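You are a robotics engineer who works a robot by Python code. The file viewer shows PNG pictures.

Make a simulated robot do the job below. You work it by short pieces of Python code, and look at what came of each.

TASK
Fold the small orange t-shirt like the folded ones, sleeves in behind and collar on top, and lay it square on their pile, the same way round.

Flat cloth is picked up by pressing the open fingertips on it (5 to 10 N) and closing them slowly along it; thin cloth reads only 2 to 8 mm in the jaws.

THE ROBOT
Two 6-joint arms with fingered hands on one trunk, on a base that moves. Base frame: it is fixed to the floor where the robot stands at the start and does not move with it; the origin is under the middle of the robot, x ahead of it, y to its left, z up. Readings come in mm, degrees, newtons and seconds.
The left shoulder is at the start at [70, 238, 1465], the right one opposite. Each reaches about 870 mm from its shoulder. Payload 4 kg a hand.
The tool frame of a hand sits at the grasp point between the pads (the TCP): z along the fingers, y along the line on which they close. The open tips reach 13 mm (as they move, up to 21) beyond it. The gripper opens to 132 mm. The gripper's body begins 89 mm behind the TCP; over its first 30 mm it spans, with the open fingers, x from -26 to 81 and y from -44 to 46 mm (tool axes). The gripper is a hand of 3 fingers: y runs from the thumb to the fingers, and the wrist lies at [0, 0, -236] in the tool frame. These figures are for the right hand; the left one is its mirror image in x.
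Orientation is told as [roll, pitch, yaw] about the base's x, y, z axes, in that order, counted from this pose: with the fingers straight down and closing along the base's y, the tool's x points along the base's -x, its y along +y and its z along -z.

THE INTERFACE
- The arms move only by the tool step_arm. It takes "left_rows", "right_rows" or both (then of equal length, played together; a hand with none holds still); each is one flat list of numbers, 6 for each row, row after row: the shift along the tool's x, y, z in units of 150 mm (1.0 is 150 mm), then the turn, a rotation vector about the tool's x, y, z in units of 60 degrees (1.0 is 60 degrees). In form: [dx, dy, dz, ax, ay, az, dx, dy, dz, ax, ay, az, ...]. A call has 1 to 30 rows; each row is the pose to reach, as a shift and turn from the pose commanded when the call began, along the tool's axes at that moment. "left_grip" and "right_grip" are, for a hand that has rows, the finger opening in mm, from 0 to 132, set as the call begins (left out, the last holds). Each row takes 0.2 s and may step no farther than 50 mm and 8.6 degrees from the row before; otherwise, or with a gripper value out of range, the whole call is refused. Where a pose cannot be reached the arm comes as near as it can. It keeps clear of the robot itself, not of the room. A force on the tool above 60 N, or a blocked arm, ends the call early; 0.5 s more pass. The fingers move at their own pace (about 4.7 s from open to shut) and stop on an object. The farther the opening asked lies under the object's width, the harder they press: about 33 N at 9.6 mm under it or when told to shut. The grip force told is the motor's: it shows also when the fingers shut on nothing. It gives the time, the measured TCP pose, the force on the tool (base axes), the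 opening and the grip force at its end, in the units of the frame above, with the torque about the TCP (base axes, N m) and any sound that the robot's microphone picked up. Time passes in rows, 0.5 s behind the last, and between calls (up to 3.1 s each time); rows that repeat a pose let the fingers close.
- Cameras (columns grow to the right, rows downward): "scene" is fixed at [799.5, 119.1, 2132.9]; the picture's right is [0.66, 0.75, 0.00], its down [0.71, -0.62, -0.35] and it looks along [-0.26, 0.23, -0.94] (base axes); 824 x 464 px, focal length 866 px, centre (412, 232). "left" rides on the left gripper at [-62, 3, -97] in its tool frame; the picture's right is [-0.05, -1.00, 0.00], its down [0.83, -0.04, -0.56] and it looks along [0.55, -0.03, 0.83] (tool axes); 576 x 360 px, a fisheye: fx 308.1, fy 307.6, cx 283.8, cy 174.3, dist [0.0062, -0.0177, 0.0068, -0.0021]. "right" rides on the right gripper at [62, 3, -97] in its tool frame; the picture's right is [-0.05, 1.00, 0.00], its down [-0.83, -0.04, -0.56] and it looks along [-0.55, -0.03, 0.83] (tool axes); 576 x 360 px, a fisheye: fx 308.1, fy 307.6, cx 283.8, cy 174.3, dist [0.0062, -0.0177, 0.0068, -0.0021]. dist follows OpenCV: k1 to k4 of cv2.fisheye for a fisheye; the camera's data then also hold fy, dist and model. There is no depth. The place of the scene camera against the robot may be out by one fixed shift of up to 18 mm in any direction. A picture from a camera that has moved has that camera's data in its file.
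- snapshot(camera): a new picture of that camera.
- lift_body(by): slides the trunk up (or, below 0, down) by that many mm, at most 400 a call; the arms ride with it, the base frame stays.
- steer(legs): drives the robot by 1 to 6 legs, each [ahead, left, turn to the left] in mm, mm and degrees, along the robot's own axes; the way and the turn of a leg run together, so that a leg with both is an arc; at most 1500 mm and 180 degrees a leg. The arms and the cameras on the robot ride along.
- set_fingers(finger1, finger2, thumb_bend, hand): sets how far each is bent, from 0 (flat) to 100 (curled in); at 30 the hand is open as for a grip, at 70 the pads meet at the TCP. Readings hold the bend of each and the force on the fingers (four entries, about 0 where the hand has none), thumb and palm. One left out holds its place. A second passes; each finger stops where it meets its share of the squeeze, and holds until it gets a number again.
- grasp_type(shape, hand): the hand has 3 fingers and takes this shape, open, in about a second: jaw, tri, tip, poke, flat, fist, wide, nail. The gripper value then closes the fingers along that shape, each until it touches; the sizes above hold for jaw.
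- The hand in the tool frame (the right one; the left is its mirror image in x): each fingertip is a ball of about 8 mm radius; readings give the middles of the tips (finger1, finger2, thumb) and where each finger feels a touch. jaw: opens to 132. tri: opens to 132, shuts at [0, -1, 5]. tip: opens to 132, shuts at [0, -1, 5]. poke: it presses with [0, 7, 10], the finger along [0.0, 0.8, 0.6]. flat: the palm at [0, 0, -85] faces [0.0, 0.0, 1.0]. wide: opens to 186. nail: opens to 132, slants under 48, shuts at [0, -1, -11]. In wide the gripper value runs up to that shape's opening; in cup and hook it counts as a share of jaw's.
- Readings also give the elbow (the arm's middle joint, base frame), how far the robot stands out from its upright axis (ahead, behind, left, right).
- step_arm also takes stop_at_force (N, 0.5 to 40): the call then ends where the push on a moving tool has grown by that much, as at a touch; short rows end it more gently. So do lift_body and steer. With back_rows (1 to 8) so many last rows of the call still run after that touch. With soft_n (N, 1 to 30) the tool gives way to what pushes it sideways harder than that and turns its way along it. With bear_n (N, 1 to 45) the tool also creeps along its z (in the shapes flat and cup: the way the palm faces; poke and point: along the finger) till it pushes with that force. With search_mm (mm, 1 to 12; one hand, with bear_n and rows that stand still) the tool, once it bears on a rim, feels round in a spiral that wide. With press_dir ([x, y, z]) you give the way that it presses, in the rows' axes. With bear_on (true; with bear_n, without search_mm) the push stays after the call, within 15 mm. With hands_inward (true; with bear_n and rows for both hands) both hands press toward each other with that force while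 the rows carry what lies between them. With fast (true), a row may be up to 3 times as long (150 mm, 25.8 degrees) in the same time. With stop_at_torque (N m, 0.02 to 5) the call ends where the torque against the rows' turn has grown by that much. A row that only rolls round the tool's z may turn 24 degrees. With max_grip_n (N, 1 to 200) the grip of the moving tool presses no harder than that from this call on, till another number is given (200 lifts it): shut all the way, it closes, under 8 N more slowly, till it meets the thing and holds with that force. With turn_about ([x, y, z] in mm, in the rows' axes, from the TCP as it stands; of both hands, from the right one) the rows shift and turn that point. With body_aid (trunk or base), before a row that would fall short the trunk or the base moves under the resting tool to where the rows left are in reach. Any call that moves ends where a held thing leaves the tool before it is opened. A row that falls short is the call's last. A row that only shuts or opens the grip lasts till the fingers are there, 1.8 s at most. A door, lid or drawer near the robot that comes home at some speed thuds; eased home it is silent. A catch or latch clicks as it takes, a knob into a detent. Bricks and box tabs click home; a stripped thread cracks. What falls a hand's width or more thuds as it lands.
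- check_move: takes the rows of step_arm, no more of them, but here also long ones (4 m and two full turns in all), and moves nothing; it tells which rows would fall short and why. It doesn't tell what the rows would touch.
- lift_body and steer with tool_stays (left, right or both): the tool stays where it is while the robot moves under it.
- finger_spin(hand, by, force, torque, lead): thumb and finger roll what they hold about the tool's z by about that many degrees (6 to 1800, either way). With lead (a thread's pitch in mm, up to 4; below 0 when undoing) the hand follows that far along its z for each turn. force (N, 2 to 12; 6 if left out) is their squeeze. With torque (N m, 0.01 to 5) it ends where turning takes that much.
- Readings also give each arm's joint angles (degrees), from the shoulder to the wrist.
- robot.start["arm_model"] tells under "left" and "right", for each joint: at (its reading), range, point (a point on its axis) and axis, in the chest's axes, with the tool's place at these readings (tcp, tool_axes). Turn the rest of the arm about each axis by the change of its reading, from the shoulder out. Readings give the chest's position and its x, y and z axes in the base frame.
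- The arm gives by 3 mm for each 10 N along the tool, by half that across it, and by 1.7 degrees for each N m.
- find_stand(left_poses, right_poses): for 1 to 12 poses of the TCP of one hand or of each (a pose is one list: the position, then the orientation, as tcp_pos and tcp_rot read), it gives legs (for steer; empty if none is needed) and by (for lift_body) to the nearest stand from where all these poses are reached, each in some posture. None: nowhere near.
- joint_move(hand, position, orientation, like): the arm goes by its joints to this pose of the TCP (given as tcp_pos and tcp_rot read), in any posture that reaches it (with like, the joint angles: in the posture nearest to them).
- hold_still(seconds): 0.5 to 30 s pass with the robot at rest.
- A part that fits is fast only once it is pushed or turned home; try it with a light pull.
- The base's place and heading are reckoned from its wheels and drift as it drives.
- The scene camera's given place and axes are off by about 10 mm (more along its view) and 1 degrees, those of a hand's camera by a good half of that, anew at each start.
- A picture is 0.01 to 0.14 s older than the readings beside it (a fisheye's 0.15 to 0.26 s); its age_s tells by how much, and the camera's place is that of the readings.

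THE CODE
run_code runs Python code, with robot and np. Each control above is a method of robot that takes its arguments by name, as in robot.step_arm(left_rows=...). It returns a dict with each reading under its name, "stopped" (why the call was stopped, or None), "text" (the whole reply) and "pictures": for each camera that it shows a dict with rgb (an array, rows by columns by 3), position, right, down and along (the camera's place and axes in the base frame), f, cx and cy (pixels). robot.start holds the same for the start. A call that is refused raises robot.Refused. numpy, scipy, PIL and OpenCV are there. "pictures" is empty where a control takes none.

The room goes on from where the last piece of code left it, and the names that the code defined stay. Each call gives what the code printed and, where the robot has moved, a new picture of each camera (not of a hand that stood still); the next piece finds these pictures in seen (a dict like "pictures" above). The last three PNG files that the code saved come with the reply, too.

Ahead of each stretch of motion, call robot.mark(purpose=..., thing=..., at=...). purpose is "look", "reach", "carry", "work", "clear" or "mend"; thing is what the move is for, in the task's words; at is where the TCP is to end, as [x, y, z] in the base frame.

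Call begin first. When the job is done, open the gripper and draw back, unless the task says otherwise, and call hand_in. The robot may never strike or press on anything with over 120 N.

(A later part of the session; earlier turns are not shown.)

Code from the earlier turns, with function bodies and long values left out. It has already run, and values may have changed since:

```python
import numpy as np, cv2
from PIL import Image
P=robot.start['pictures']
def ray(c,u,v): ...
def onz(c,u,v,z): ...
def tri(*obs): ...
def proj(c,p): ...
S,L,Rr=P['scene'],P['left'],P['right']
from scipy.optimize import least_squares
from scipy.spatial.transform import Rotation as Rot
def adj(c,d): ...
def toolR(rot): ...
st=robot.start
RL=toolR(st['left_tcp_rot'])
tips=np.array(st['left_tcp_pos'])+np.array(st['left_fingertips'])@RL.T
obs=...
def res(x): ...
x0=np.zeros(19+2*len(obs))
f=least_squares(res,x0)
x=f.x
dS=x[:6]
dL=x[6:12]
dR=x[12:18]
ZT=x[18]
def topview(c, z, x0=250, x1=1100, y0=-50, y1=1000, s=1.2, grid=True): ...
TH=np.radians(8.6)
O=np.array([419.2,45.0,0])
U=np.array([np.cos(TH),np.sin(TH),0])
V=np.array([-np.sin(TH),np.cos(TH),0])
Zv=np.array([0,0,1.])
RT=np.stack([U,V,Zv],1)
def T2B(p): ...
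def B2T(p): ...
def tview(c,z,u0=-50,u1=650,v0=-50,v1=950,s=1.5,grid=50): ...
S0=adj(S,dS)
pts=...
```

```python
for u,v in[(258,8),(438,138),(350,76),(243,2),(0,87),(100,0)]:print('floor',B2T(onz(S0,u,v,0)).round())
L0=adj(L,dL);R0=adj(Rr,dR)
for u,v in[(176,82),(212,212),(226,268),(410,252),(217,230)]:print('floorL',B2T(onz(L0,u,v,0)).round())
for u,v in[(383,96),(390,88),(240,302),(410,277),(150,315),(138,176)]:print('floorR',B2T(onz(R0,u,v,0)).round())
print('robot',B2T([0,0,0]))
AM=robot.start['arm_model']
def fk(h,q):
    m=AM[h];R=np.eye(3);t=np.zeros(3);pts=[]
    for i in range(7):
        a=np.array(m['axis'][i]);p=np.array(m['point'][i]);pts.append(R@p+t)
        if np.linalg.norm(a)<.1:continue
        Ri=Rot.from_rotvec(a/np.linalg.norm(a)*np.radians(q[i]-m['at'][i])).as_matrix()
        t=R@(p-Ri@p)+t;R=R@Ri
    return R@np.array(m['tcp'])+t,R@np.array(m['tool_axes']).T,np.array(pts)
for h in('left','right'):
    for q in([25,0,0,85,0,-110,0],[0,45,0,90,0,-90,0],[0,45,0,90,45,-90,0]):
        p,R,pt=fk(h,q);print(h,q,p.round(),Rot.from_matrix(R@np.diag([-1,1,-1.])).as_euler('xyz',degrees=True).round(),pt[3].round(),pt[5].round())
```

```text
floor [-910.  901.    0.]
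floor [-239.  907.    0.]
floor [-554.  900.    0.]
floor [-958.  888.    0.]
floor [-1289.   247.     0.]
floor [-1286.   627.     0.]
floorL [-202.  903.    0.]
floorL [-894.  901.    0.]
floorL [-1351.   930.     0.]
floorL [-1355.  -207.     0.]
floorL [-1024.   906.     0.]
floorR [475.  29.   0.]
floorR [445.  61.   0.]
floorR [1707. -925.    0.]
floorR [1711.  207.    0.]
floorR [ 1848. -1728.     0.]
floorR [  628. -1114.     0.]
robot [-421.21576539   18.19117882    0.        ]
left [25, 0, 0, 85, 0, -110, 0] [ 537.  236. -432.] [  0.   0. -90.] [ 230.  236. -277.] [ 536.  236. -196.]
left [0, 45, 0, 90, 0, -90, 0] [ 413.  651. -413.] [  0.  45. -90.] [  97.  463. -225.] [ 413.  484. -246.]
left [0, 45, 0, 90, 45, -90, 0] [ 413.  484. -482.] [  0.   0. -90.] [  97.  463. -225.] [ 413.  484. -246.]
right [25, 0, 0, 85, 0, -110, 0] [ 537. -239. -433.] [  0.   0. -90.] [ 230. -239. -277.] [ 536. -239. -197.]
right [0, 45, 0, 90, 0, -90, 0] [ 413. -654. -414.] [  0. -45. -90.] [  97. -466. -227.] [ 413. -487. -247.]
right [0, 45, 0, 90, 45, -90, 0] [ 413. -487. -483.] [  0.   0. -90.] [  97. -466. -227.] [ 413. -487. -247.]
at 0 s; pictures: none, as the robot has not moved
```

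```python
print('estop',tri((S0,209,329.5),(L0,391.5,95.5)))
print('col',tri((S0,155,268),(L0,382,149)),tri((S0,73,333),(L0,436,152)))
for u,v in[(420,87),(400,120),(443,105)]:print('hose',B2T(onz(R0,u,v,20)).round())
def ik(h,p,R,q0):
    rg=np.array(AM[h]['range']);idx=[0,1,3,4,5,6]
    def f(x):
        q=np.zeros(7);q[idx]=x;pp,RR,_=fk(h,q)
        return np.r_[pp-p,Rot.from_matrix(RR@R.T).as_rotvec()*300]
    x0=np.clip(np.array(q0,float)[idx],rg[idx,0]+.01,rg[idx,1]-.01)
    s=least_squares(f,x0,bounds=(rg[idx,0],rg[idx,1]),max_nfev=60)
    q=np.zeros(7);q[idx]=s.x
    mar=np.minimum(s.x-rg[idx,0],rg[idx,1]-s.x).min()
    return q,np.linalg.norm(s.fun),mar
def Rz(a):return Rot.from_euler('z',a,degrees=True).as_matrix()
def Ry(a):return Rot.from_euler('y',a,degrees=True).as_matrix()
def Rx(a):return Rot.from_euler('x',a,degrees=True).as_matrix()
D0=np.diag([-1,1,-1.])
def ori(yaw=-90,lu=0,lv=0):
    # table frame; lu / lv: the wrist leans toward +u / +v
    return Ry(lu)@Rx(-lv)@Rz(yaw)@D0
def solve(h,stand,p,R,q0=None):
    su,sv,hd,cz=stand
    pc=Rz(-hd)@(np.array(p,float)-[su,sv,cz])-[3,1.7,0];Rc=Rz(-hd)@R
    q,e,m=ik(h,pc,Rc,[10,10,0,80,0,-90,0] if q0 is None else q0)
    _,_,pt=fk(h,q);el=Rz(hd)@(pt[3]+[3,1.7,0])+[su,sv,cz]
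    return q,e,m,el
poses={'Lg':('left',[48,440,817],ori()),'Rg':('right',[145,85,817],ori()),
 'Lr':('left',[325,440,825],ori(lu=30)),'Rr':('right',[240,85,825],ori(lu=30)),
 'Lg2':('left',[533,440,817],ori()),'Rg2':('right',[436,85,817],ori()),
 'Lr2':('left',[256,440,830],ori(lu=-35)),'Rr2':('right',[340,85,830],ori(lu=-35))}
for stand in[(-150,300,0,1400),(-100,320,0,1400),(-100,320,0,1350),(-60,330,0,1420)]:
    print(stand)
    for k,(h,p,R) in poses.items():
        q,e,m,el=solve(h,stand,p,R);print('  ',k,q.round(),round(e,1),round(m),el.round())
```

```text
estop (array([140.9, 110.6, 233.5]), [1.9, 1.9])
col (array([-58.7, 106.4, 241.5]), [1.2, 1.2]) (array([ -55.7, -120.8,  242.1]), [0.7, 0.7])
hose [450. 183.  20.]
hose [583.  91.  20.]
hose [543. 290.  20.]
(-150, 300, 0, 1400)
   Lg [-40. -23.   0. 117. -16. -76. -11.] 15.1 0 [-244.  413. 1154.]
   Rg [-22.  -5.   0. 110.  -5. -88.  -2.] 0.0 18 [-169.   92. 1092.]
   Lr [ 49.  -9.   0.  11.  -2. -89.   9.] 8.1 9 [ 179.  489. 1217.]
   Rr [  19.   -3.    0.   63.   -2. -111.    1.] 0.0 4 [  51.   77. 1107.]
   Lg2 [ 54.  -8.   0.  11.  -5. -59.   8.] 60.8 9 [ 194.  494. 1238.]
   Rg2 [ 38.  -2.   0.  37.  -2. -75.   2.] 0.0 21 [ 140.   75. 1166.]
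   Lr2 [-26. -21.   0. 104. -15. -43.  -7.] 0.0 2 [-182.  423. 1118.]
   Rr2 [-10.  -4.   0.  95.  -4. -50.  -0.] 0.0 19 [-107.   85. 1080.]
(-100, 320, 0, 1400)
   Lg [-48. -23.   0. 118. -12. -70. -13.] 34.7 0 [-228.  433. 1180.]
   Rg [-31.  -1.   0. 116.  -1. -85.  -0.] 0.0 22 [-167.   86. 1109.]
   Lr [  30.  -12.    0.   43.   -6. -104.    9.] 0.0 11 [ 152.  492. 1144.]
   Rr [   8.   -0.    0.   76.   -0. -115.    0.] 0.0 0 [  47.   84. 1088.]
   Lg2 [ 52. -10.   0.  11.  -7. -61.  11.] 27.9 9 [ 238.  502. 1232.]
   Rg2 [ 24.  -0.   0.  60.  -0. -84.   0.] 0.0 23 [ 126.   84. 1119.]
   Lr2 [-34. -23.   0. 107. -10. -38. -13.] 16.0 0 [-169.  433. 1139.]
   Rr2 [-19.  -0.   0. 103.  -0. -49.  -0.] 0.0 23 [-106.   85. 1087.]
(-100, 320, 0, 1350)
   Lg [-50. -23.   0. 129.  -9. -79. -16.] 50.2 0 [-238.  433. 1139.]
   Rg [-32.  -1.   0. 125.  -1. -94.  -0.] 0.0 19 [-172.   87. 1061.]
   Lr [  26.  -13.    0.   58.   -8. -115.    8.] 0.7 0 [ 135.  484. 1084.]
   Rr [   7.   -0.    0.   82.   -0. -115.    0.] 43.6 0 [  38.   85. 1036.]
   Lg2 [ 56. -11.   0.  11.  -6. -67.  11.] 7.4 9 [ 249.  499. 1202.]
   Rg2 [ 22.  -0.   0.  71.  -0. -93.   0.] 0.0 22 [ 119.   84. 1065.]
   Lr2 [-36. -23.   0. 118.  -5. -47. -18.] 33.2 0 [-178.  433. 1094.]
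   Rr2 [-20.  -1.   0. 113.  -0. -58.  -0.] 0.0 22 [-112.   86. 1039.]
(-60, 330, 0, 1420)
   Lg [-53. -23.   0. 115. -11. -62. -13.] 37.3 0 [-207.  443. 1219.]
   Rg [-37.   2.   0. 115.   2. -78.   1.] 0.0 25 [-158.   81. 1146.]
   Lr [  21.  -14.    0.   52.   -9. -104.    9.] 0.0 9 [ 151.  492. 1142.]
   Rr [   2.    1.    0.   81.    1. -112.   -0.] 0.0 3 [  49.   86. 1101.]
   Lg2 [ 49. -11.   0.  11.  -8. -60.  13.] 11.1 9 [ 267.  505. 1238.]
   Rg2 [ 16.   1.   0.  67.   1. -83.  -0.] 0.0 24 [ 126.   87. 1120.]
   Lr2 [-39. -23.   0. 105.  -8. -31. -15.] 20.6 0 [-152.  443. 1172.]
   Rr2 [-25.   2.   0. 103.   1. -43.   1.] 0.0 25 [ -98.   84. 1117.]
at 0 s; pictures: none, as the robot has not moved
```

```python
def onplane(c,u,v,n,p0):
    o,d=ray(c,u,v);return o+d*((p0-o)@n)/(d@n)
for vv in(15,30,45):
    print(vv,[B2T(onplane(R0,u,v,V,T2B([0,vv,0]))).round() for u,v in[(464,0.5),(505,8),(466,100),(381,93),(428,160),(391,89),(447,152)]])
Image.fromarray(Rr['rgb'][0:200,340:576]).resize((1180,1000),Image.LANCZOS).save('r.png')
im=S['rgb'][330:464,150:330].astype(float);Image.fromarray(np.clip(im*1.6,0,255).astype(np.uint8)).resize((1080,804),Image.LANCZOS).save('s.png')
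for u,v in[(12,315),(135,209),(252,330),(125,445),(215,260),(50,385)]:print('base rim',onz(S0,u,v,235).round())
```

```text
15 [array([ 60.,  15., 645.]), array([ 59.,  15., 760.]), array([243.,  15., 649.]), array([451.,  15.,  25.]), array([479.,  15., 481.]), array([389.,  15., 161.]), array([394.,  15., 585.])]
30 [array([ 62.,  30., 621.]), array([ 61.,  30., 742.]), array([254.,  30., 625.]), array([473.,  30., -31.]), array([502.,  30., 448.]), array([408.,  30., 112.]), array([412.,  30., 557.])]
45 [array([ 64.,  45., 597.]), array([ 63.,  45., 723.]), array([265.,  45., 601.]), array([495.,  45., -86.]), array([525.,  45., 416.]), array([426.,  45.,  64.]), array([431.,  45., 530.])]
base rim [-185. -201.  235.]
base rim [-212.  158.  235.]
base rim [205. 182. 235.]
base rim [ 222. -178.  235.]
base rim [ 17. 221. 235.]
base rim [   6. -226.  235.]
at 0 s; pictures: r.png, s.png
```

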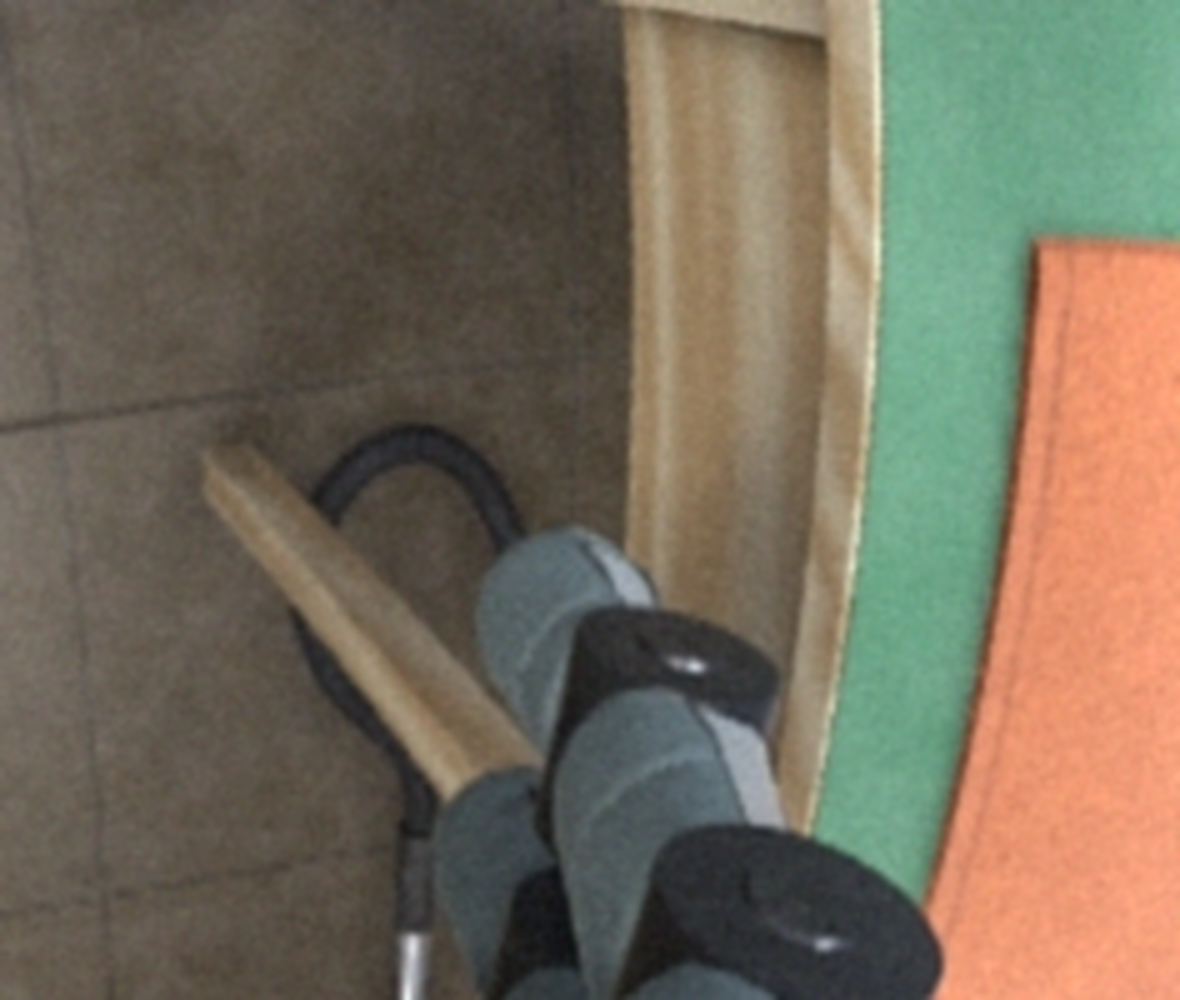

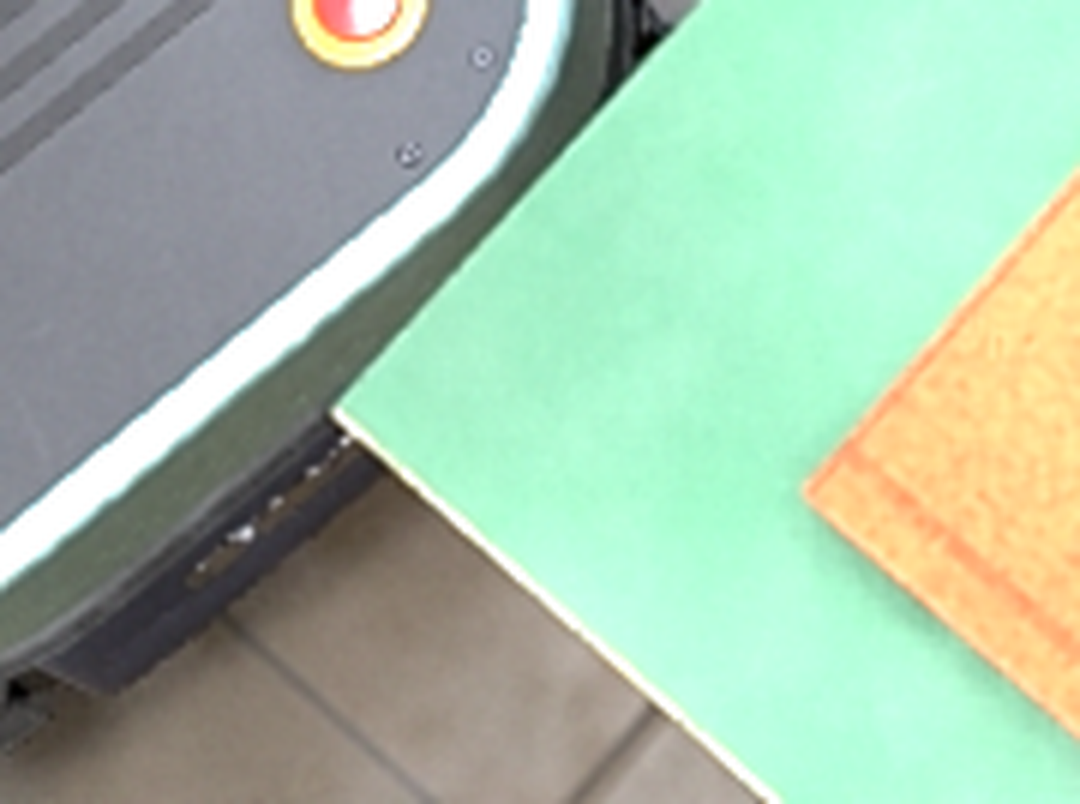

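```python
def base_clear(stand):
    su,sv,hd=stand[:3];out=[]
    for lu_,lv_ in[(20,62),(62,62),(20,20),(20,846),(62,846)]:
        p=np.abs((Rz(-hd)@np.array([lu_-su,lv_-sv,0]))[:2])-(240-60)
        out.append(np.linalg.norm(np.maximum(p,0))+min(p.max(),0)-60)
    return round(min(out))
def evalstand(stand,poses,verbose=False):
    E=0;M=99
    for k,(h,p,R) in poses.items():
        q,e,m,el=solve(h,stand,p,R);E=max(E,e);M=min(M,m)
        if verbose:print('  ',k,q.round(),round(e,1),round(m),el.round())
    return round(E,1),round(M,1)
near={'Lg':('left',[50,437,818],ori()),'Rg':('right',[135,88,818],ori()),
 'Lm':('left',[190,437,940],ori(lu=8)),'Rm':('right',[193,88,870],ori(lu=8)),
 'Lr':('left',[325,437,830],ori(lu=18)),'Rr':('right',[245,88,830],ori(lu=25))}
far={'Lg2':('left',[531,437,818],ori()),'Rg2':('right',[446,88,818],ori()),
 'Lm':('left',[390,437,940],ori(lu=-15)),'Rm':('right',[388,88,870],ori(lu=-15)),
 'Lr2':('left',[256,437,835],ori(lu=-30)),'Rr2':('right',[336,88,830],ori(lu=-35))}
import itertools
out=[]
for su,sv,hd,cz in itertools.product([-260,-200,-150,-100],[260,330,360],[0,-10,-20],[1350,1400,1465]):
    stnd=(su,sv,hd,cz)
    if base_clear(stnd)<20:continue
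    out.append((stnd,base_clear(stnd),evalstand(stnd,near),evalstand(stnd,far)))
for o in sorted(out,key=lambda o:(o[2][0]>1,-o[2][1]))[:8]:print('near',o)
for o in sorted(out,key=lambda o:(max(o[3][0],1),-o[3][1]))[:8]:print('far',o)
```

```text
near ((-260, 260, 0, 1465), 42, (np.float64(65.6), np.float64(8.7)), (np.float64(165.4), np.float64(8.7)))
near ((-260, 330, -10, 1465), 87, (np.float64(60.4), np.float64(8.3)), (np.float64(140.8), np.float64(8.7)))
near ((-260, 360, -20, 1465), 125, (np.float64(88.8), np.float64(7.1)), (np.float64(163.8), np.float64(7.8)))
near ((-200, 360, -20, 1465), 71, (np.float64(50.0), np.float64(6.1)), (np.float64(119.8), np.float64(8.2)))
near ((-260, 260, -10, 1465), 70, (np.float64(63.5), np.float64(5.7)), (np.float64(134.9), np.float64(8.5)))
near ((-260, 330, -20, 1465), 115, (np.float64(88.5), np.float64(5.4)), (np.float64(163.5), np.float64(5.8)))
near ((-200, 330, -10, 1465), 35, (np.float64(22.6), np.float64(4.9)), (np.float64(98.1), np.float64(8.7)))
near ((-200, 330, -20, 1465), 58, (np.float64(49.6), np.float64(4.3)), (np.float64(119.4), np.float64(6.1)))
far ((-100, 360, -10, 1400), 31, (np.float64(49.1), np.float64(0.0)), (np.float64(24.3), np.float64(0.0)))
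far ((-150, 360, -10, 1350), 33, (np.float64(54.0), np.float64(0.0)), (np.float64(25.9), np.float64(0.0)))
far ((-100, 330, 0, 1400), 28, (np.float64(48.7), np.float64(0.0)), (np.float64(28.5), np.float64(0.0)))
far ((-150, 360, -20, 1350), 32, (np.float64(35.0), np.float64(0.0)), (np.float64(33.8), np.float64(1.2)))
far ((-100, 360, -10, 1465), 31, (np.float64(24.8), np.float64(0.0)), (np.float64(34.9), np.float64(0.3)))
far ((-150, 360, -10, 1400), 33, (np.float64(38.4), np.float64(0.0)), (np.float64(37.3), np.float64(0.0)))
far ((-100, 360, -10, 1350), 31, (np.float64(64.8), np.float64(0.0)), (np.float64(40.8), np.float64(0.0)))
far ((-150, 330, 0, 1350), 28, (np.float64(62.0), np.float64(0.0)), (np.float64(43.6), np.float64(0.0)))
at 0 s; pictures: none, as the robot has not moved
```

```python
def wristmargin(h,stand,p,R):
    # quick analytic check: returns reach slack (mm), abduction, wrist pitch
    su,sv,hd,cz=stand;sg=1 if h=='left' else -1
    w=Rz(-hd)@(np.array(p,float)-236*R[:,2]-[su,sv,cz])-[70,238*sg,0];z=Rz(-hd)@R[:,2]
    w=w*[1,sg,1];z=z*[1,sg,1]
    a=np.hypot(320.7,30);b=np.hypot(315.5,30);d=np.linalg.norm(w)
    if d>a+b-.5:return a+b-d,0,0,0
    e=np.arccos(np.clip((d*d-a*a-b*b)/(2*a*b),-1,1));o1=np.arctan2(30,320.7);o2=np.arctan2(30,315.5)
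    q4=e+o1+o2
    fx=30+b*np.sin(q4-o2);fz=320.7+b*np.cos(q4-o2)
    if abs(w[1])>abs(fz):return a+b-d,-90*(w[1]<0)+90*(w[1]>0),0,np.degrees(q4)
    ab=np.arcsin(w[1]/fz)
    p1=np.arctan2(w[0],-w[2])-np.arctan2(fx,fz*np.cos(ab))
    f=np.array([np.sin(q4),np.cos(q4)*np.sin(ab),-np.cos(q4)*np.cos(ab)])
    f=Ry(-np.degrees(p1))@f
    return a+b-d,np.degrees(ab),np.degrees(np.arccos(np.clip(f@z,-1,1))),np.degrees(q4)
for k,(h,p,R) in near.items():print(k,np.round(wristmargin(h,(-150,300,0,1420),p,R),1),solve(h,(-150,300,0,1420),p,R)[0].round(1))
def score(stand,poses):
    m=99
    for k,(h,p,R) in poses.items():
        sl,ab,wp,q4=wristmargin(h,stand,p,R);m=min(m,sl/3,ab+23,115-wp)
    return m
def search(poses,us=range(-340,-40,15),vs=range(200,420,15),hs=range(-30,21,5),zs=range(1260,1491,25),n=5,clear=25):
    out=[]
    for su,sv,hd in itertools.product(us,vs,hs):
        if base_clear((su,sv,hd))<clear:continue
        for cz in zs:out.append((round(score((su,sv,hd,cz),poses),1),(su,sv,hd,cz)))
    return sorted(out,reverse=True)[:n]
near['Lm']=('left',[190,437,940],ori(lu=3,lv=10));near['Lr']=('left',[322,437,830],ori(lu=5,lv=0));near['Rr']=('right',[245,88,830],ori(lu=15))
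far['Lm']=('left',[390,437,940],ori(lu=-15,lv=10));far['Lr2']=('left',[256,437,835],ori(lu=-25,lv=10))
print(search(near));print(search(far))
```

```text
Lg [237.7 -26.6  71.8 113. ] [-38.3 -23.    0.  112.5 -17.5 -73.3  -9.4]
Rg [213.8  -5.8  84.4 107.3] [-22.9  -5.7   0.  107.3  -5.3 -84.4  -1.7]
Lm [235.8 -26.4 110.4 112.5] [  -6.6  -23.     0.   111.8  -23.8 -112.1   -8.6]
Rm [198.3  -5.4 104.2 103.6] [  -7.4   -5.3    0.   103.5   -5.5 -104.1   -1.3]
Lr [ 28.9 -10.3  93.6  45.4] [ 29.9 -10.3   0.   44.9  -6.8 -93.3   7.3]
Rr [ 71.1  -3.1 106.4  65.3] [  16.    -3.     0.    65.1   -2.4 -106.3    1.3]
[(np.float64(7.9), (-205, 305, -10, 1435)), (np.float64(5.9), (-235, 290, -5, 1435)), (np.float64(5.6), (-190, 320, -15, 1435)), (np.float64(5.6), (-235, 305, -5, 1435)), (np.float64(5.5), (-235, 275, -5, 1435))]
[(np.float64(2.7), (-85, 365, -15, 1385)), (np.float64(2.0), (-55, 380, -20, 1410)), (np.float64(1.5), (-55, 380, -15, 1435)), (np.float64(1.5), (-55, 365, -10, 1435)), (np.float64(1.4), (-85, 365, -15, 1410))]
at 0 s; pictures: none, as the robot has not moved
```

```python
from scipy.spatial.transform import Slerp
from scipy.interpolate import PchipInterpolator
last=dict(robot.start)
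def upd(r):
    global last
    last={**last,**r};return r
def pose(h):  # table frame
    return B2T(last[h+'_tcp_pos']),RT.T@toolR(last[h+'_tcp_rot'])
def stand_now():
    x_,y_,hd=last['robot x, y, heading'];p=B2T([x_,y_,0]);return (p[0],p[1],hd-np.degrees(TH),last['chest position'][2])
def torows(h,seq):
    p0,R0_=pose(h);rows=[]
    for p,R in seq:
        rows+=list(R0_.T@(np.array(p)-p0)/150)+list(np.degrees(Rot.from_matrix(R0_.T@R).as_rotvec())/60)
    return [float(a) for a in rows]
def path(h,wps,n,ts=None,ease=True):
    p0,R0_=pose(h);Ps=np.array([p0]+[w[0] for w in wps],float);Rs=[R0_]+[w[1] for w in wps]
    if ts is None:
        d=np.linalg.norm(np.diff(Ps,axis=0),axis=1)+1e-3;ts=np.cumsum(d)/d.sum()
    ts=np.r_[0,ts];ts[-1]=1
    s=np.arange(1,n+1)/n
    if ease:s=0.5*s+0.5*(3*s**2-2*s**3)
    s=np.clip(s,0,1)
    return list(zip(PchipInterpolator(ts,Ps)(s),Slerp(ts,Rot.from_matrix(Rs))(s).as_matrix()))
def show(r):
    print('t',r.get('time'),'stopped',r.get('stopped'),'stand',np.round(stand_now(),1))
    for h in('left','right'):
        p,R=pose(h)
        print(h,p.round(1),Rot.from_matrix(R@D0).as_euler('xyz',degrees=True).round(1),'F',last[h+'_force'],'w',last[h+'_gripper_width'],'gf',last[h+'_gripper_force'],'ff',last[h+'_finger forces'],'q',last[h+'_joint angles'])
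def go(Ls=None,Rs=None,check=False,**k):
    a={}
    if Ls is not None:a['left_rows']=torows('left',Ls)
    if Rs is not None:a['right_rows']=torows('right',Rs)
    if check:
        print(robot.check_move(**a)['text']);return
    r=upd(robot.step_arm(**a,**k));show(r);return r
def margins(h,seq,stand=None):
    return np.array([wristmargin(h,stand or stand_now(),p,R) for p,R in seq]).round()
def legto(su,sv,hd):
    # one leg (an arc) that ends at this stand
    a=stand_now();d=Rz(-a[2])@np.array([su-a[0],sv-a[1],0]);t=np.radians(hd-a[2])
    if abs(t)>1e-4:
        M=np.array([[np.sin(t),-(1-np.cos(t))],[1-np.cos(t),np.sin(t)]])/t;d=np.linalg.solve(M,d[:2])
    return [float(d[0]),float(d[1]),float(hd-a[2])]
Ls=path('left',[(B2T([375,340,1030]),ori(-50)),(B2T([340,215,975]),ori(-88.6))],15,ts=[.5,1])
Rs=path('right',[(B2T([400,-170,960]),ori(-88.6))],15)
print(margins('left',Ls));go(Ls,Rs,check=True);print(legto(-205,305,-10))
```

```text
[[219.  76.  80. 109.]
 [226.  69.  86. 110.]
 [234.  63.  91. 112.]
 [241.  56.  96. 114.]
 [248.  49. 100. 115.]
 [255.  42. 104. 117.]
 [260.  35. 107. 118.]
 [263.  28. 110. 119.]
 [266.  21. 111. 119.]
 [268.  15. 112. 120.]
 [269.   9. 112. 120.]
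 [270.   4. 111. 120.]
 [270.  -1. 110. 120.]
 [269.  -4. 108. 120.]
 [269.  -7. 107. 120.]]
right hand would fall short: row 11, 12, 13, 14, 15 (row 11: the arm would meet the robot's body; short by 7.0 mm and 3.0 degrees; no clear posture reaches the last pose from here; it does with the base 71.0 mm ahead and 71.0 to the left; it does with the tool turned by [9.0, 12.0, 0.0] degrees about the base axes; with body_aid the robot looks for a place from which the rows are in reach)
left fingertips at the last pose, as now bent (base frame): [[413.0, 215.0, 972.0], [409.0, 239.0, 972.0], [264.0, 201.0, 973.0]]
right fingertips at the last pose, as now bent (base frame): [[470.0, -146.0, 956.0], [474.0, -170.0, 956.0], [325.0, -184.0, 956.0]]
[166.4530230117738, 317.9287635487703, -1.3000000000000007]
at 0 s; pictures: scene
```

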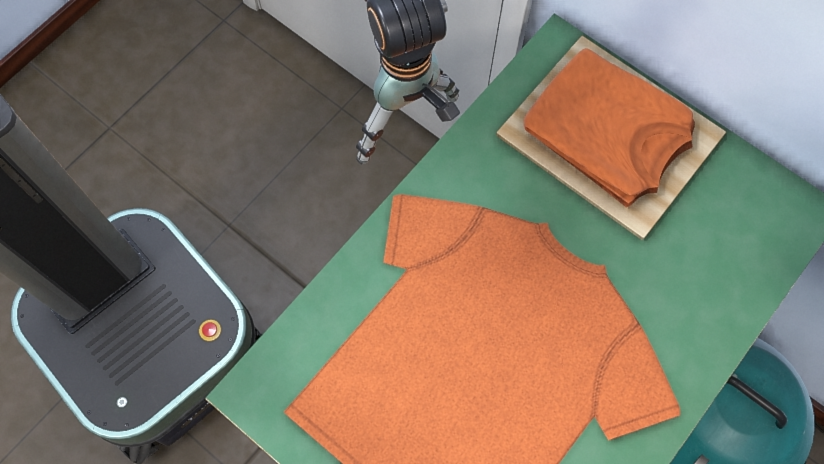

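```python
import re,time
def remap(seq,stand):
    a=stand_now();M=Rz(a[2]-stand[2])
    return [(M@(np.array(p,float)-[stand[0],stand[1],stand[3]])+[a[0],a[1],a[3]],M@R) for p,R in seq]
def chk(stand,Ls=None,Rs=None):
    a={}
    if Ls is not None:a['left_rows']=torows('left',remap(Ls,stand))
    if Rs is not None:a['right_rows']=torows('right',remap(Rs,stand))
    return robot.check_move(**a)
t0=time.time()
Z0=(0,0,0,1465)
r=chk(Z0,None,[([400,-238,818],ori()),([400,-150,818],ori()),([400,-100,818],ori())]);print(r.keys(),r['text'],time.time()-t0)
for z in(818,900,1000):
  for fx in(250,350,450,550,620):
    seq=[([fx,-238,z],ori())]+[([fx,-y,z],ori()) for y in range(220,10,-15)]
    if wristmargin('right',Z0,*seq[0])[0]<0:continue
    t=chk(Z0,None,seq)['text'];m=re.search(r'row (\d+): ([^;]*)',t)
    if m:
        i=int(m.group(1))-1;print(z,fx,'first bad y',seq[i][0][1],m.group(2),solve('right',Z0,*seq[i])[0].round())
    else:print(z,fx,'ok')
```

```text
dict_keys(['stopped', 'text', 'right hand would fall short', 'right fingertips at the last pose, as now bent (base frame)', 'pictures']) right hand would fall short: row 2, 3 (row 2: the arm would meet the robot's body; short by 15.0 mm and 0.0 degrees; no clear posture reaches the last pose from here; it does with the base 0.0 mm ahead and 100.0 to the left; it does with the tool turned by [30.0, 0.0, 0.0] degrees about the base axes; with body_aid the robot looks for a place from which the rows are in reach)
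right fingertips at the last pose, as now bent (base frame): [[473.0, -90.0, 813.0], [473.0, -114.0, 813.0], [324.0, -101.0, 814.0]] 0.16529297828674316
818 250 first bad y -175 the arm would meet the robot's body [-27. -12.   0. 100. -11. -74.  -2.]
818 350 first bad y -160 the arm would meet the robot's body [ -9. -12.   0.  87. -12. -77.   1.]
818 450 first bad y -145 the arm would meet the robot's body [ 10. -11.   0.  65. -11. -76.   5.]
818 550 first bad y -115 the arm is stretched [ 44. -11.   0.  11. -10. -55.  13.]
900 250 first bad y -190 the arm would meet the robot's body [-31. -14.   0. 118. -12. -87.  -6.]
900 350 first bad y -175 the arm would meet the robot's body [-12. -13.   0. 105. -13. -92.  -3.]
900 450 first bad y -160 the arm would meet the robot's body [  6. -12.   0.  85. -12. -92.   1.]
900 550 first bad y -115 the arm would meet the robot's body [ 28. -13.   0.  53. -12. -83.   8.]
1000 250 first bad y -205 the arm would meet the robot's body [ -30.  -17.    0.  136.  -15. -105.  -12.]
1000 350 first bad y -190 the arm would meet the robot's body [ -10.  -15.    0.  121.  -16. -110.   -8.]
1000 450 first bad y -175 the arm would meet the robot's body [   8.  -13.    0.  102.  -13. -109.   -3.]
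1000 550 first bad y -130 the arm would meet the robot's body [  27.  -14.    0.   74.  -13. -102.    4.]
1000 620 first bad y -40 the arm would meet the robot's body [ 51. -19.   0.  32. -12. -84.  16.]
at 0 s; pictures: scene
```

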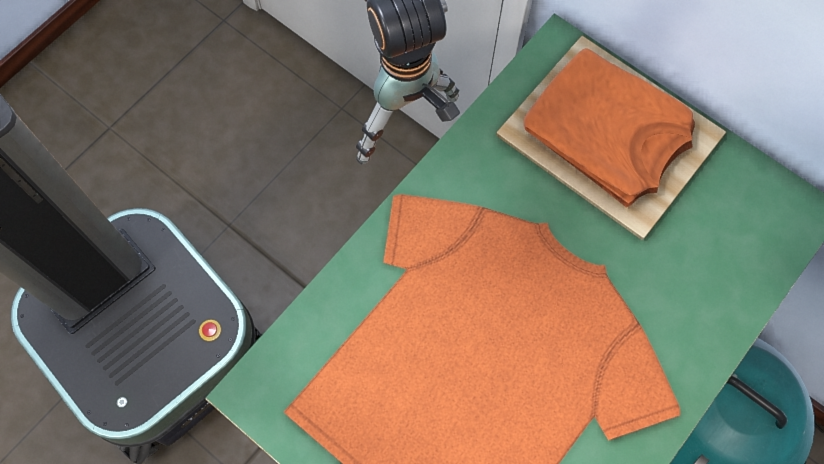

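```python
def poseq(h,q):
    p,R,_=fk(h,q);return p+[3,1.7,1465],R
lim={}
for h in('right','left'):
  for p1 in(-40,-20,0,15,25,35,45,55,65,75):
    el=60 if p1>0 else 90
    if p1>=45:el=35
    abs_=[0]+list(np.arange(-8,-23.1,-1))
    seq=[poseq(h,[p1,ab,0,el,0,-80,0]) for ab in abs_]
    seq=[poseq(h,[20,10,0,70,0,-90,0])]+seq
    t=(chk(Z0,None,seq) if h=='right' else chk(Z0,seq,None))['text'];m=re.search(r'row (\d+): ([^;]*)',t)
    print(h,p1,(abs_[int(m.group(1))-2],m.group(2)) if m else 'ok')
```

```text
right -40 (np.float64(-10.0), "the arm would meet the robot's body")
right -20 (np.float64(-11.0), "the arm would meet the robot's body")
right 0 (np.float64(-11.0), "the arm would meet the robot's body")
right 15 (np.float64(-10.0), "the arm would meet the robot's body")
right 25 (np.float64(-12.0), "the arm would meet the robot's body")
right 35 (np.float64(-15.0), "the arm would meet the robot's body")
right 45 (np.float64(-18.0), "the arm would meet the robot's body")
right 55 (np.float64(-20.0), "the arm would meet the robot's body")
right 65 (np.float64(-22.0), "the arm would meet the robot's body")
right 75 ok
left -40 (np.float64(-10.0), "the arm would meet the robot's body")
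left -20 (np.float64(-10.0), "the arm would meet the robot's body")
left 0 (np.float64(-10.0), "the arm would meet the robot's body")
left 15 (np.float64(-10.0), "the arm would meet the robot's body")
left 25 (np.float64(-12.0), "the arm would meet the robot's body")
left 35 (np.float64(-15.0), "the arm would meet the robot's body")
left 45 (np.float64(-18.0), "the arm would meet the robot's body")
left 55 (np.float64(-20.0), "the arm would meet the robot's body")
left 65 (np.float64(-22.0), "the arm would meet the robot's body")
left 75 (np.float64(-23.0), "the arm would meet the robot's body")
at 0 s; pictures: scene
```

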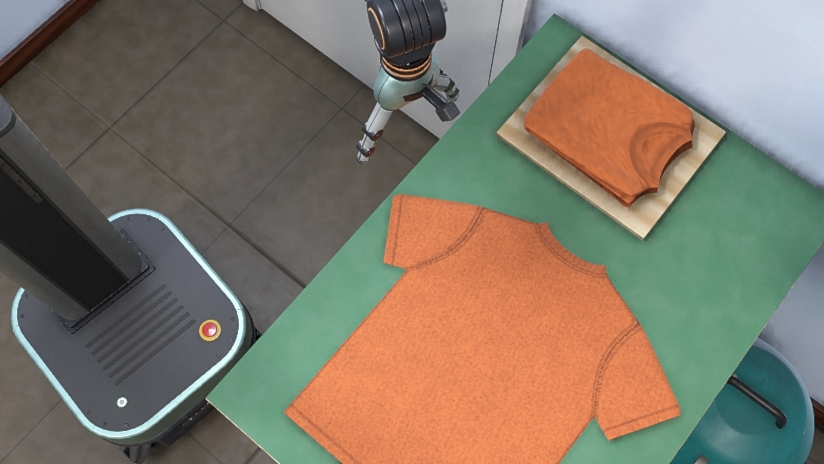

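```python
def wm(h,stand,p,R):
    su,sv,hd,cz=stand;sg=1 if h=='left' else -1
    c,s_=np.cos(np.radians(hd)),np.sin(np.radians(hd));M=np.array([[c,s_,0],[-s_*sg,c*sg,0],[0,0,1]])
    w=M@(np.array(p,float)-236*R[:,2]-[su,sv,cz])-[70,238,0];z=M@R[:,2]
    a=322.1;b=316.9;d=np.linalg.norm(w)
    if d>a+b-.5:return (a+b-d-5)/3,a+b-d,0,0,0
    q4=np.arccos(np.clip((d*d-a*a-b*b)/(2*a*b),-1,1))+.0933+.0948
    fx=30+b*np.sin(q4-.0948);fz=320.7+b*np.cos(q4-.0948)
    if abs(w[1])>abs(fz):return -30,a+b-d,90*np.sign(w[1]),0,0
    ab=np.arcsin(w[1]/fz);p1=np.arctan2(w[0],-w[2])-np.arctan2(fx,fz*np.cos(ab))
    f=np.array([np.sin(q4),np.cos(q4)*np.sin(ab),-np.cos(q4)*np.cos(ab)])
    f=np.array([f[0]*np.cos(p1)-f[2]*np.sin(p1),f[1],f[0]*np.sin(p1)+f[2]*np.cos(p1)])
    wp=np.degrees(np.arccos(np.clip(f@z,-1,1)));p1=np.degrees(p1);ab=np.degrees(ab)
    al=np.interp(p1,[-40,15,25,35,45,55,65,75],[9.3,9.3,11.3,14.3,17.3,19.3,21.3,22.5])
    return min((a+b-d-5)/3,(ab+al)*2,115-wp,(p1+66)),a+b-d,ab+al,wp,p1
def score(stand,poses):
    m=99
    for k,(h,p,R) in poses.items():
        m=min(m,wm(h,stand,p,R)[0])
        if m<-15:break
    return m
def detail(stand,poses):
    for k,(h,p,R) in poses.items():print('   ',k,np.round(wm(h,stand,p,R),1))
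for g in(0,5,10):
    near={'Lg':('left',[50,440,818],ori(lv=g)),'Rg':('right',[135,86,818],ori(lv=-g)),
     'Lm':('left',[190,440,940],ori(lu=0,lv=15)),'Rm':('right',[193,86,870],ori(lu=5,lv=-15)),
     'Lr':('left',[322,440,830],ori(lu=5,lv=10)),'Rr':('right',[245,86,830],ori(lu=15,lv=-12))}
    far={'Lg':('left',[531,440,818],ori(lv=g)),'Rg':('right',[446,86,818],ori(lv=-g)),
     'Lm':('left',[390,440,940],ori(lu=-10,lv=20)),'Rm':('right',[388,86,870],ori(lu=-10,lv=-10)),
     'Lr':('left',[259,440,835],ori(lu=-15,lv=20)),'Rr':('right',[336,86,830],ori(lu=-25,lv=-10))}
    a=search(near,vs=range(200,380,10),zs=range(1260,1491,40),n=3);b=search(far,vs=range(250,400,10),zs=range(1180,1491,40),n=3)
    print(g,a,b);detail(a[0][1],near);detail(b[0][1],far)
```

```text
0 [(np.float64(-3.9), (-235, 280, -5, 1460)), (np.float64(-5.1), (-250, 290, -5, 1460)), (np.float64(-5.1), (-250, 280, -5, 1460))] [(np.float64(7.3), (-100, 370, -15, 1340)), (np.float64(5.0), (-55, 370, -15, 1420)), (np.float64(5.0), (-85, 370, -15, 1380))]
    Lg [ -2.3 183.2  -1.1  76.  -23.6]
    Rg [ -3.9 119.1  -1.9  78.8  -3.3]
    Lm [ 16.3 194.8  13.2  98.7  -2.1]
    Rm [12.5 99.6  6.2 91.9 10.2]
    Lr [ 1.4  9.2 15.7 70.6 35.7]
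    Rr [-1.2  1.4 12.2 75.1 41.1]
    Lg [13.1 44.3 13.4 88.3 34.6]
    Rg [ 7.3 26.9  5.  84.1 39.5]
    Lm [ 10.9 264.1  16.5 104.1   2. ]
    Rm [  8.2 130.    4.1  97.1  19.3]
    Lr [  8.4 295.5   4.2  77.3 -30.1]
    Rr [ 14.1 185.6   7.1  78.1  -1. ]
5 [(np.float64(0.4), (-265, 260, 0, 1380)), (np.float64(0.2), (-250, 250, 0, 1420)), (np.float64(0.1), (-250, 280, -5, 1420))] [(np.float64(6.6), (-100, 370, -15, 1340)), (np.float64(5.0), (-55, 370, -15, 1420)), (np.float64(4.9), (-85, 370, -15, 1340))]
    Lg [ 4.000e-01  2.288e+02  2.000e-01  9.260e+01 -1.830e+01]
    Rg [  2.6 172.5   1.3  94.   -3. ]
    Lm [  2.3 199.5   9.9 112.7   9.8]
    Rm [ 10.4 142.6   8.8 104.6  11.3]
    Lr [ 3.1 14.2 14.8 81.9 42. ]
    Rr [12.2 41.6 11.5 97.8 30.8]
    Lg [14.5 48.4 15.2 87.8 33.3]
    Rg [ 6.6 24.9  7.4 84.4 40.4]
    Lm [ 10.9 264.1  16.5 104.1   2. ]
    Rm [  8.2 130.    4.1  97.1  19.3]
    Lr [  8.4 295.5   4.2  77.3 -30.1]
    Rr [ 14.1 185.6   7.1  78.1  -1. ]
10 [(np.float64(7.0), (-235, 290, -5, 1420)), (np.float64(6.6), (-235, 280, -5, 1420)), (np.float64(5.6), (-205, 310, -10, 1420))] [(np.float64(5.5), (-100, 370, -15, 1340)), (np.float64(4.9), (-85, 370, -15, 1340)), (np.float64(4.8), (-70, 370, -15, 1380))]
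    Lg [  8.  219.4   4.   82.4 -25.8]
    Rg [  9.9 149.5   5.   87.5  -4.2]
    Lm [  9.1 219.7  11.5 105.9  -0.8]
    Rm [ 14.7 125.3   7.4  99.3   9.5]
    Lr [ 9.4 33.1 13.1 82.1 30. ]
    Rr [ 7.  26.1  9.9 90.7 31.5]
    Lg [15.3 50.9 17.1 86.9 32.2]
    Rg [ 5.5 21.5  9.8 84.2 41.6]
    Lm [ 10.9 264.1  16.5 104.1   2. ]
    Rm [  8.2 130.    4.1  97.1  19.3]
    Lr [  8.4 295.5   4.2  77.3 -30.1]
    Rr [ 14.1 185.6   7.1  78.1  -1. ]
at 0 s; pictures: none, as the robot has not moved
```

```python
g=7
near={'Lg':('left',[50,441,818],ori(lv=g)),'Rg':('right',[135,86,818],ori(lv=-g)),
 'Lq':('left',[95,441,905],ori(lv=12)),'Rq':('right',[155,86,855],ori(lv=-12)),
 'Lm':('left',[190,441,940],ori(lu=0,lv=12)),'Rm':('right',[193,86,870],ori(lu=5,lv=-12)),
 'Lr':('left',[322,441,830],ori(lu=5,lv=5)),'Rr':('right',[245,86,830],ori(lu=15,lv=-8))}
a=search(near,us=range(-290,-190,8),vs=range(240,320,5),hs=range(-10,5,2),zs=range(1380,1491,15),n=5);print(a);detail(a[0][1],near)
ST1=a[0][1];print(base_clear(ST1))
Lq=[near[k][1:] for k in('Lg','Lq','Lm','Lr')];Rq=[near[k][1:] for k in('Rg','Rq','Rm','Rr')]
print(chk(ST1,Lq,Rq)['text'])
```

```text
[(np.float64(5.1), (-242, 270, -2, 1410)), (np.float64(4.9), (-242, 280, -4, 1425)), (np.float64(4.8), (-234, 280, -4, 1425)), (np.float64(4.7), (-234, 280, -4, 1440)), (np.float64(4.6), (-226, 290, -6, 1440))]
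    Lg [  5.5 220.7   2.7  85.8 -23.1]
    Rg [  5.1 161.3   2.6  88.8  -5.5]
    Lq [ 12.3 261.7   7.5 102.7 -15.2]
    Rq [ 11.6 172.5   5.8  95.3  -2.1]
    Lm [  5.9 211.7   8.6 109.1   3.1]
    Rm [ 12.  138.    6.  101.    8.3]
    Lr [ 6.5 24.4 11.6 81.9 34.6]
    Rr [10.8 37.3  8.2 94.  28.9]
31
every row is in reach
left fingertips at the last pose, as now bent (base frame): [[630.0, 179.0, 876.0], [629.0, 203.0, 874.0], [481.0, 186.0, 889.0]]
right fingertips at the last pose, as now bent (base frame): [[563.0, -154.0, 863.0], [562.0, -178.0, 860.0], [419.0, -170.0, 901.0]]
at 0 s; pictures: scene
```

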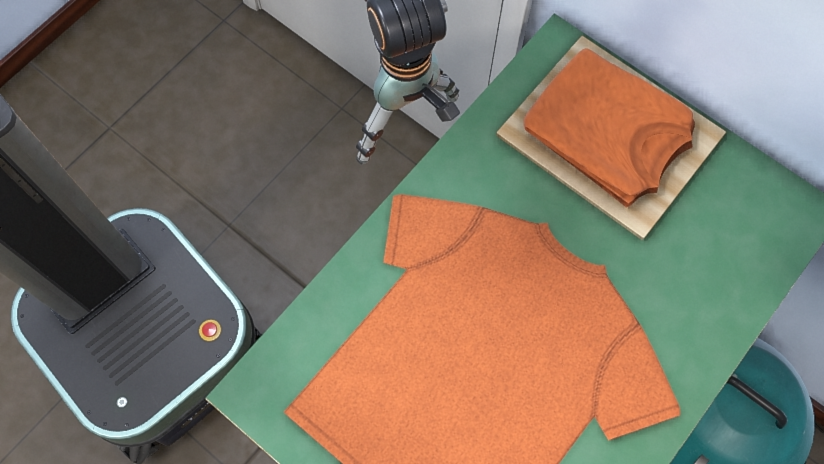

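```python
ST1=(-244,278,-4,1425);print(base_clear(ST1))
lp=remap([([70,455,915],ori(lv=11))],ST1)[0];rp=remap([([140,72,915],ori(lv=-10))],ST1)[0]
Ls=path('left',[(B2T([372,345,1025]),ori(-50,lv=4)),lp],15,ts=[.5,1]);Rs=path('right',[rp],15)
t=robot.check_move(left_rows=torows('left',Ls),right_rows=torows('right',Rs))['text'];print(t)
if 'every row' in t:
    robot.mark(purpose='reach',thing='near sleeve and hem corner of the orange t-shirt',at=T2B([70,455,915]).tolist())
    go(Ls,Rs,left_grip=40,right_grip=40)
    r=upd(robot.steer(legs=[legto(*ST1[:3])]));show(r)
    r=upd(robot.lift_body(by=ST1[3]-last['chest position'][2]));show(r);print(r['text'])
```

```text
40
every row is in reach
left fingertips at the last pose, as now bent (base frame): [[374.0, 190.0, 954.0], [372.0, 213.0, 949.0], [224.0, 191.0, 952.0]]
right fingertips at the last pose, as now bent (base frame): [[469.0, -163.0, 952.0], [471.0, -186.0, 948.0], [322.0, -185.0, 951.0]]
t 4.2 stopped None stand [-420.9   18.3   -8.7 1464.3]
left [-95.9 169.2 956.4] [ -0.1 -10.8 -94.5] F [-0.3, 0.1, 0.1] w 39.8 gf 0.1 ff [0.0, 0.1, 0.0, 0.0, 0.0, 0.0] q [-21.6, 1.5, 0.0, 123.1, 12.3, -100.4, 7.0]
right [ -56.2 -219.8  954.8] [ -0.1   9.9 -94.7] F [0.5, 0.2, -0.2] w 39.8 gf 0.0 ff [0.0, 0.0, 0.1, 0.1, 0.1, 0.0] q [-2.8, -3.6, 0.0, 106.3, 6.6, -104.2, -2.4]
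t 7.0 stopped None stand [-238.6  282.2   -4.  1464.3]
left [ 72.5 461.1 956.3] [ -0.1 -10.8 -89.7] F [-0.4, 0.2, 0.0] w 39.8 gf 0.1 ff [0.0, 0.0, 0.0, 0.1, 0.0, 0.1] q [-21.6, 1.5, 0.0, 123.1, 12.4, -100.3, 7.0]
right [143.8  77.2 955.1] [ -0.1   9.9 -90. ] F [0.0, 0.4, -0.2] w 39.8 gf 0.0 ff [0.0, 0.1, 0.1, 0.1, 0.0, 0.0] q [-2.8, -3.6, 0.0, 106.4, 6.5, -104.2, -2.5]
t 8.1 stopped None stand [-238.6  282.1   -4.  1425.2]
left [ 72.  461.  917.6] [  0.  -10.8 -89.8] F [-0.3, 0.5, 0.0] w 39.8 gf 0.0 ff [0.0, 0.1, 0.0, 0.0, 0.1, 0.0] q [-21.7, 1.5, 0.0, 123.2, 12.4, -100.4, 7.1]
right [143.3  76.7 916.1] [  0.    9.9 -90. ] F [0.2, 0.3, -0.3] w 39.8 gf 0.1 ff [0.0, 0.0, 0.0, 0.0, 0.0, 0.0] q [-2.8, -3.6, 0.0, 106.4, 6.5, -104.2, -2.5]
time: 8.1
left_tcp_pos: [421.5, 511.6, 917.6]
left_tcp_rot: [0.0, -10.8, -81.2]
left_force: [-0.3, 0.5, 0.0]
left_wrist_torque: [-0.08, -0.05, 0.01]
left_gripper_width: 39.8
left_gripper_force: 0.0
left_shape: jaw
left_bend: [58.0, 58.0, 58.0]
left_finger forces: [0.0, 0.1, 0.0, 0.0, 0.1, 0.0]
left_fingertips: [[-11.7, 26.4, 4.9], [12.2, 26.7, 5.2], [0.3, -29.1, 4.3]]
left_joint angles: [-21.7, 1.5, 0.0, 123.2, 12.4, -100.4, 7.1]
left_elbow: [99.0, 533.0, 1117.0]
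right_tcp_pos: [549.4, 142.3, 916.1]
right_tcp_rot: [0.0, 9.9, -81.4]
right_force: [0.2, 0.3, -0.3]
right_wrist_torque: [-0.05, 0.04, 0.02]
right_gripper_width: 39.8
right_gripper_force: 0.1
right_shape: jaw
right_bend: [58.0, 58.0, 58.0]
right_finger forces: [0.0, 0.0, 0.0, 0.0, 0.0, 0.0]
right_fingertips: [[11.9, 28.6, 5.3], [-11.8, 28.0, 4.6], [0.3, -28.8, 4.7]]
right_joint angles: [-2.8, -3.6, 0.0, 106.4, 6.5, -104.2, -2.5]
right_elbow: [242.0, 80.0, 1105.0]
trunk travel left (down, up): [-871.0, 69.0]
robot x, y, heading: [141.1, 288.2, 4.6]
stands out: [460.0, 270.0, 300.0, 300.0]
chest position: [141.3, 290.0, 1425.2]
chest axes: [[0.9966, 0.082, -0.001], [-0.082, 0.9966, -0.0002], [0.001, 0.0003, 1.0]]
at 8 s; pictures: scene, right, left
```

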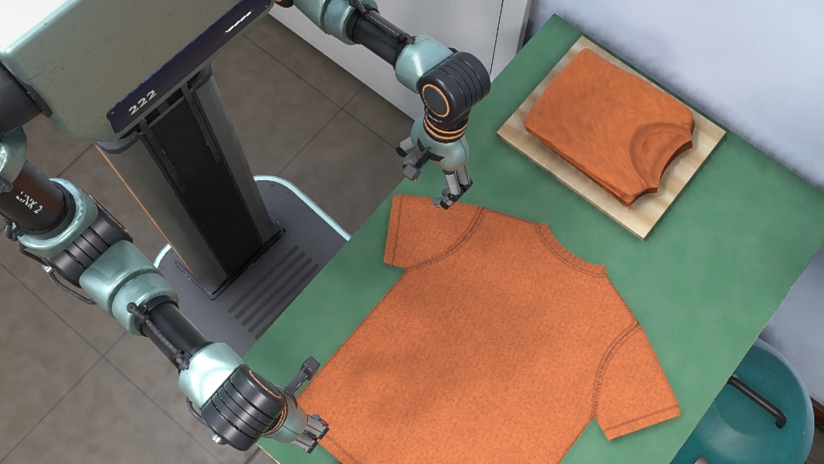

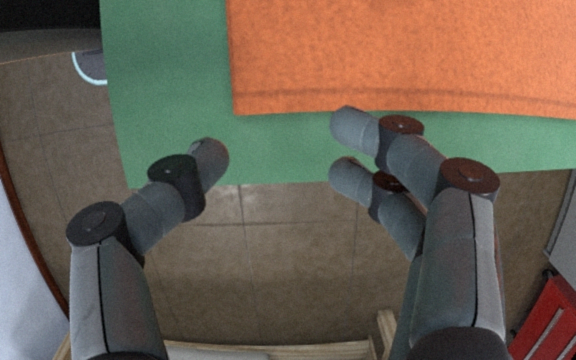

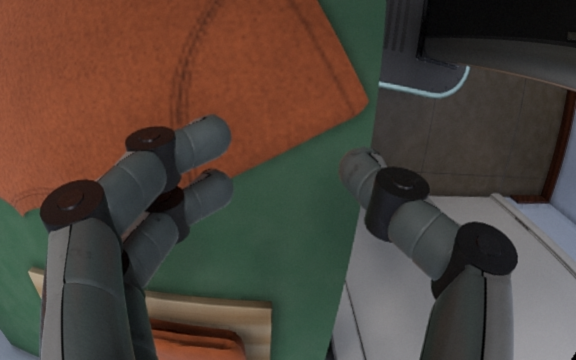

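```python
V1={k:dict(v) for k,v in seen.items()}
def adjh(h,c,d):
    # camera offset kept in the camera's own axes
    c0=P[h];A0=np.stack([c0['right'],c0['down'],c0['along']],1);A=np.stack([c['right'],c['down'],c['along']],1);M=A@A0.T
    return adj(c,np.r_[M@d[:3],M@d[3:6]])
L1=adjh('left',V1['left'],dL);R1=adjh('right',V1['right'],dR)
for n,c,u,v in[('hemN',R1,234,114),('tc2',R1,124,189),('slvtip',L1,367,103),('board',L1,272,309),('board far',L1,28,269),('neckN',L1,20,215),('edge',L1,375,120),('edge',L1,340,300)]:
    print(n,B2T(onz(c,u,v,ZT+(10 if 'board' in n else 2))).round(1))
print(tri((R1,234,114),(S0,284.2,411.2)),tri((L1,367,103),(S0,393,195)))
a=tview(L1,ZT+2,-50,400,300,900,1.5);b=tview(R1,ZT+2,-50,400,-50,300,1.5)
Image.fromarray(np.hstack([a,b])).save('top.png')
Image.fromarray(V1['left']['rgb']).resize((1728,1080),Image.LANCZOS).save('l.png')
```

```text
hemN [107.5  73.7 803.2]
tc2 [-2.000e-01  1.640e+01  8.032e+02]
slvtip [  9.8 453.  803.2]
board [ 72.  656.4 811.2]
board far [377.6 652.2 811.2]
neckN [360.6 576.7 803.2]
edge [  1.8 465.4 803.2]
edge [  2.5 650.8 803.2]
(array([506.4, 122.5, 756.7]), [1.2, 1.2]) (array([338.6, 500.9, 740.2]), [2.0, 2.0])
at 8 s; pictures: top.png, l.png
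```

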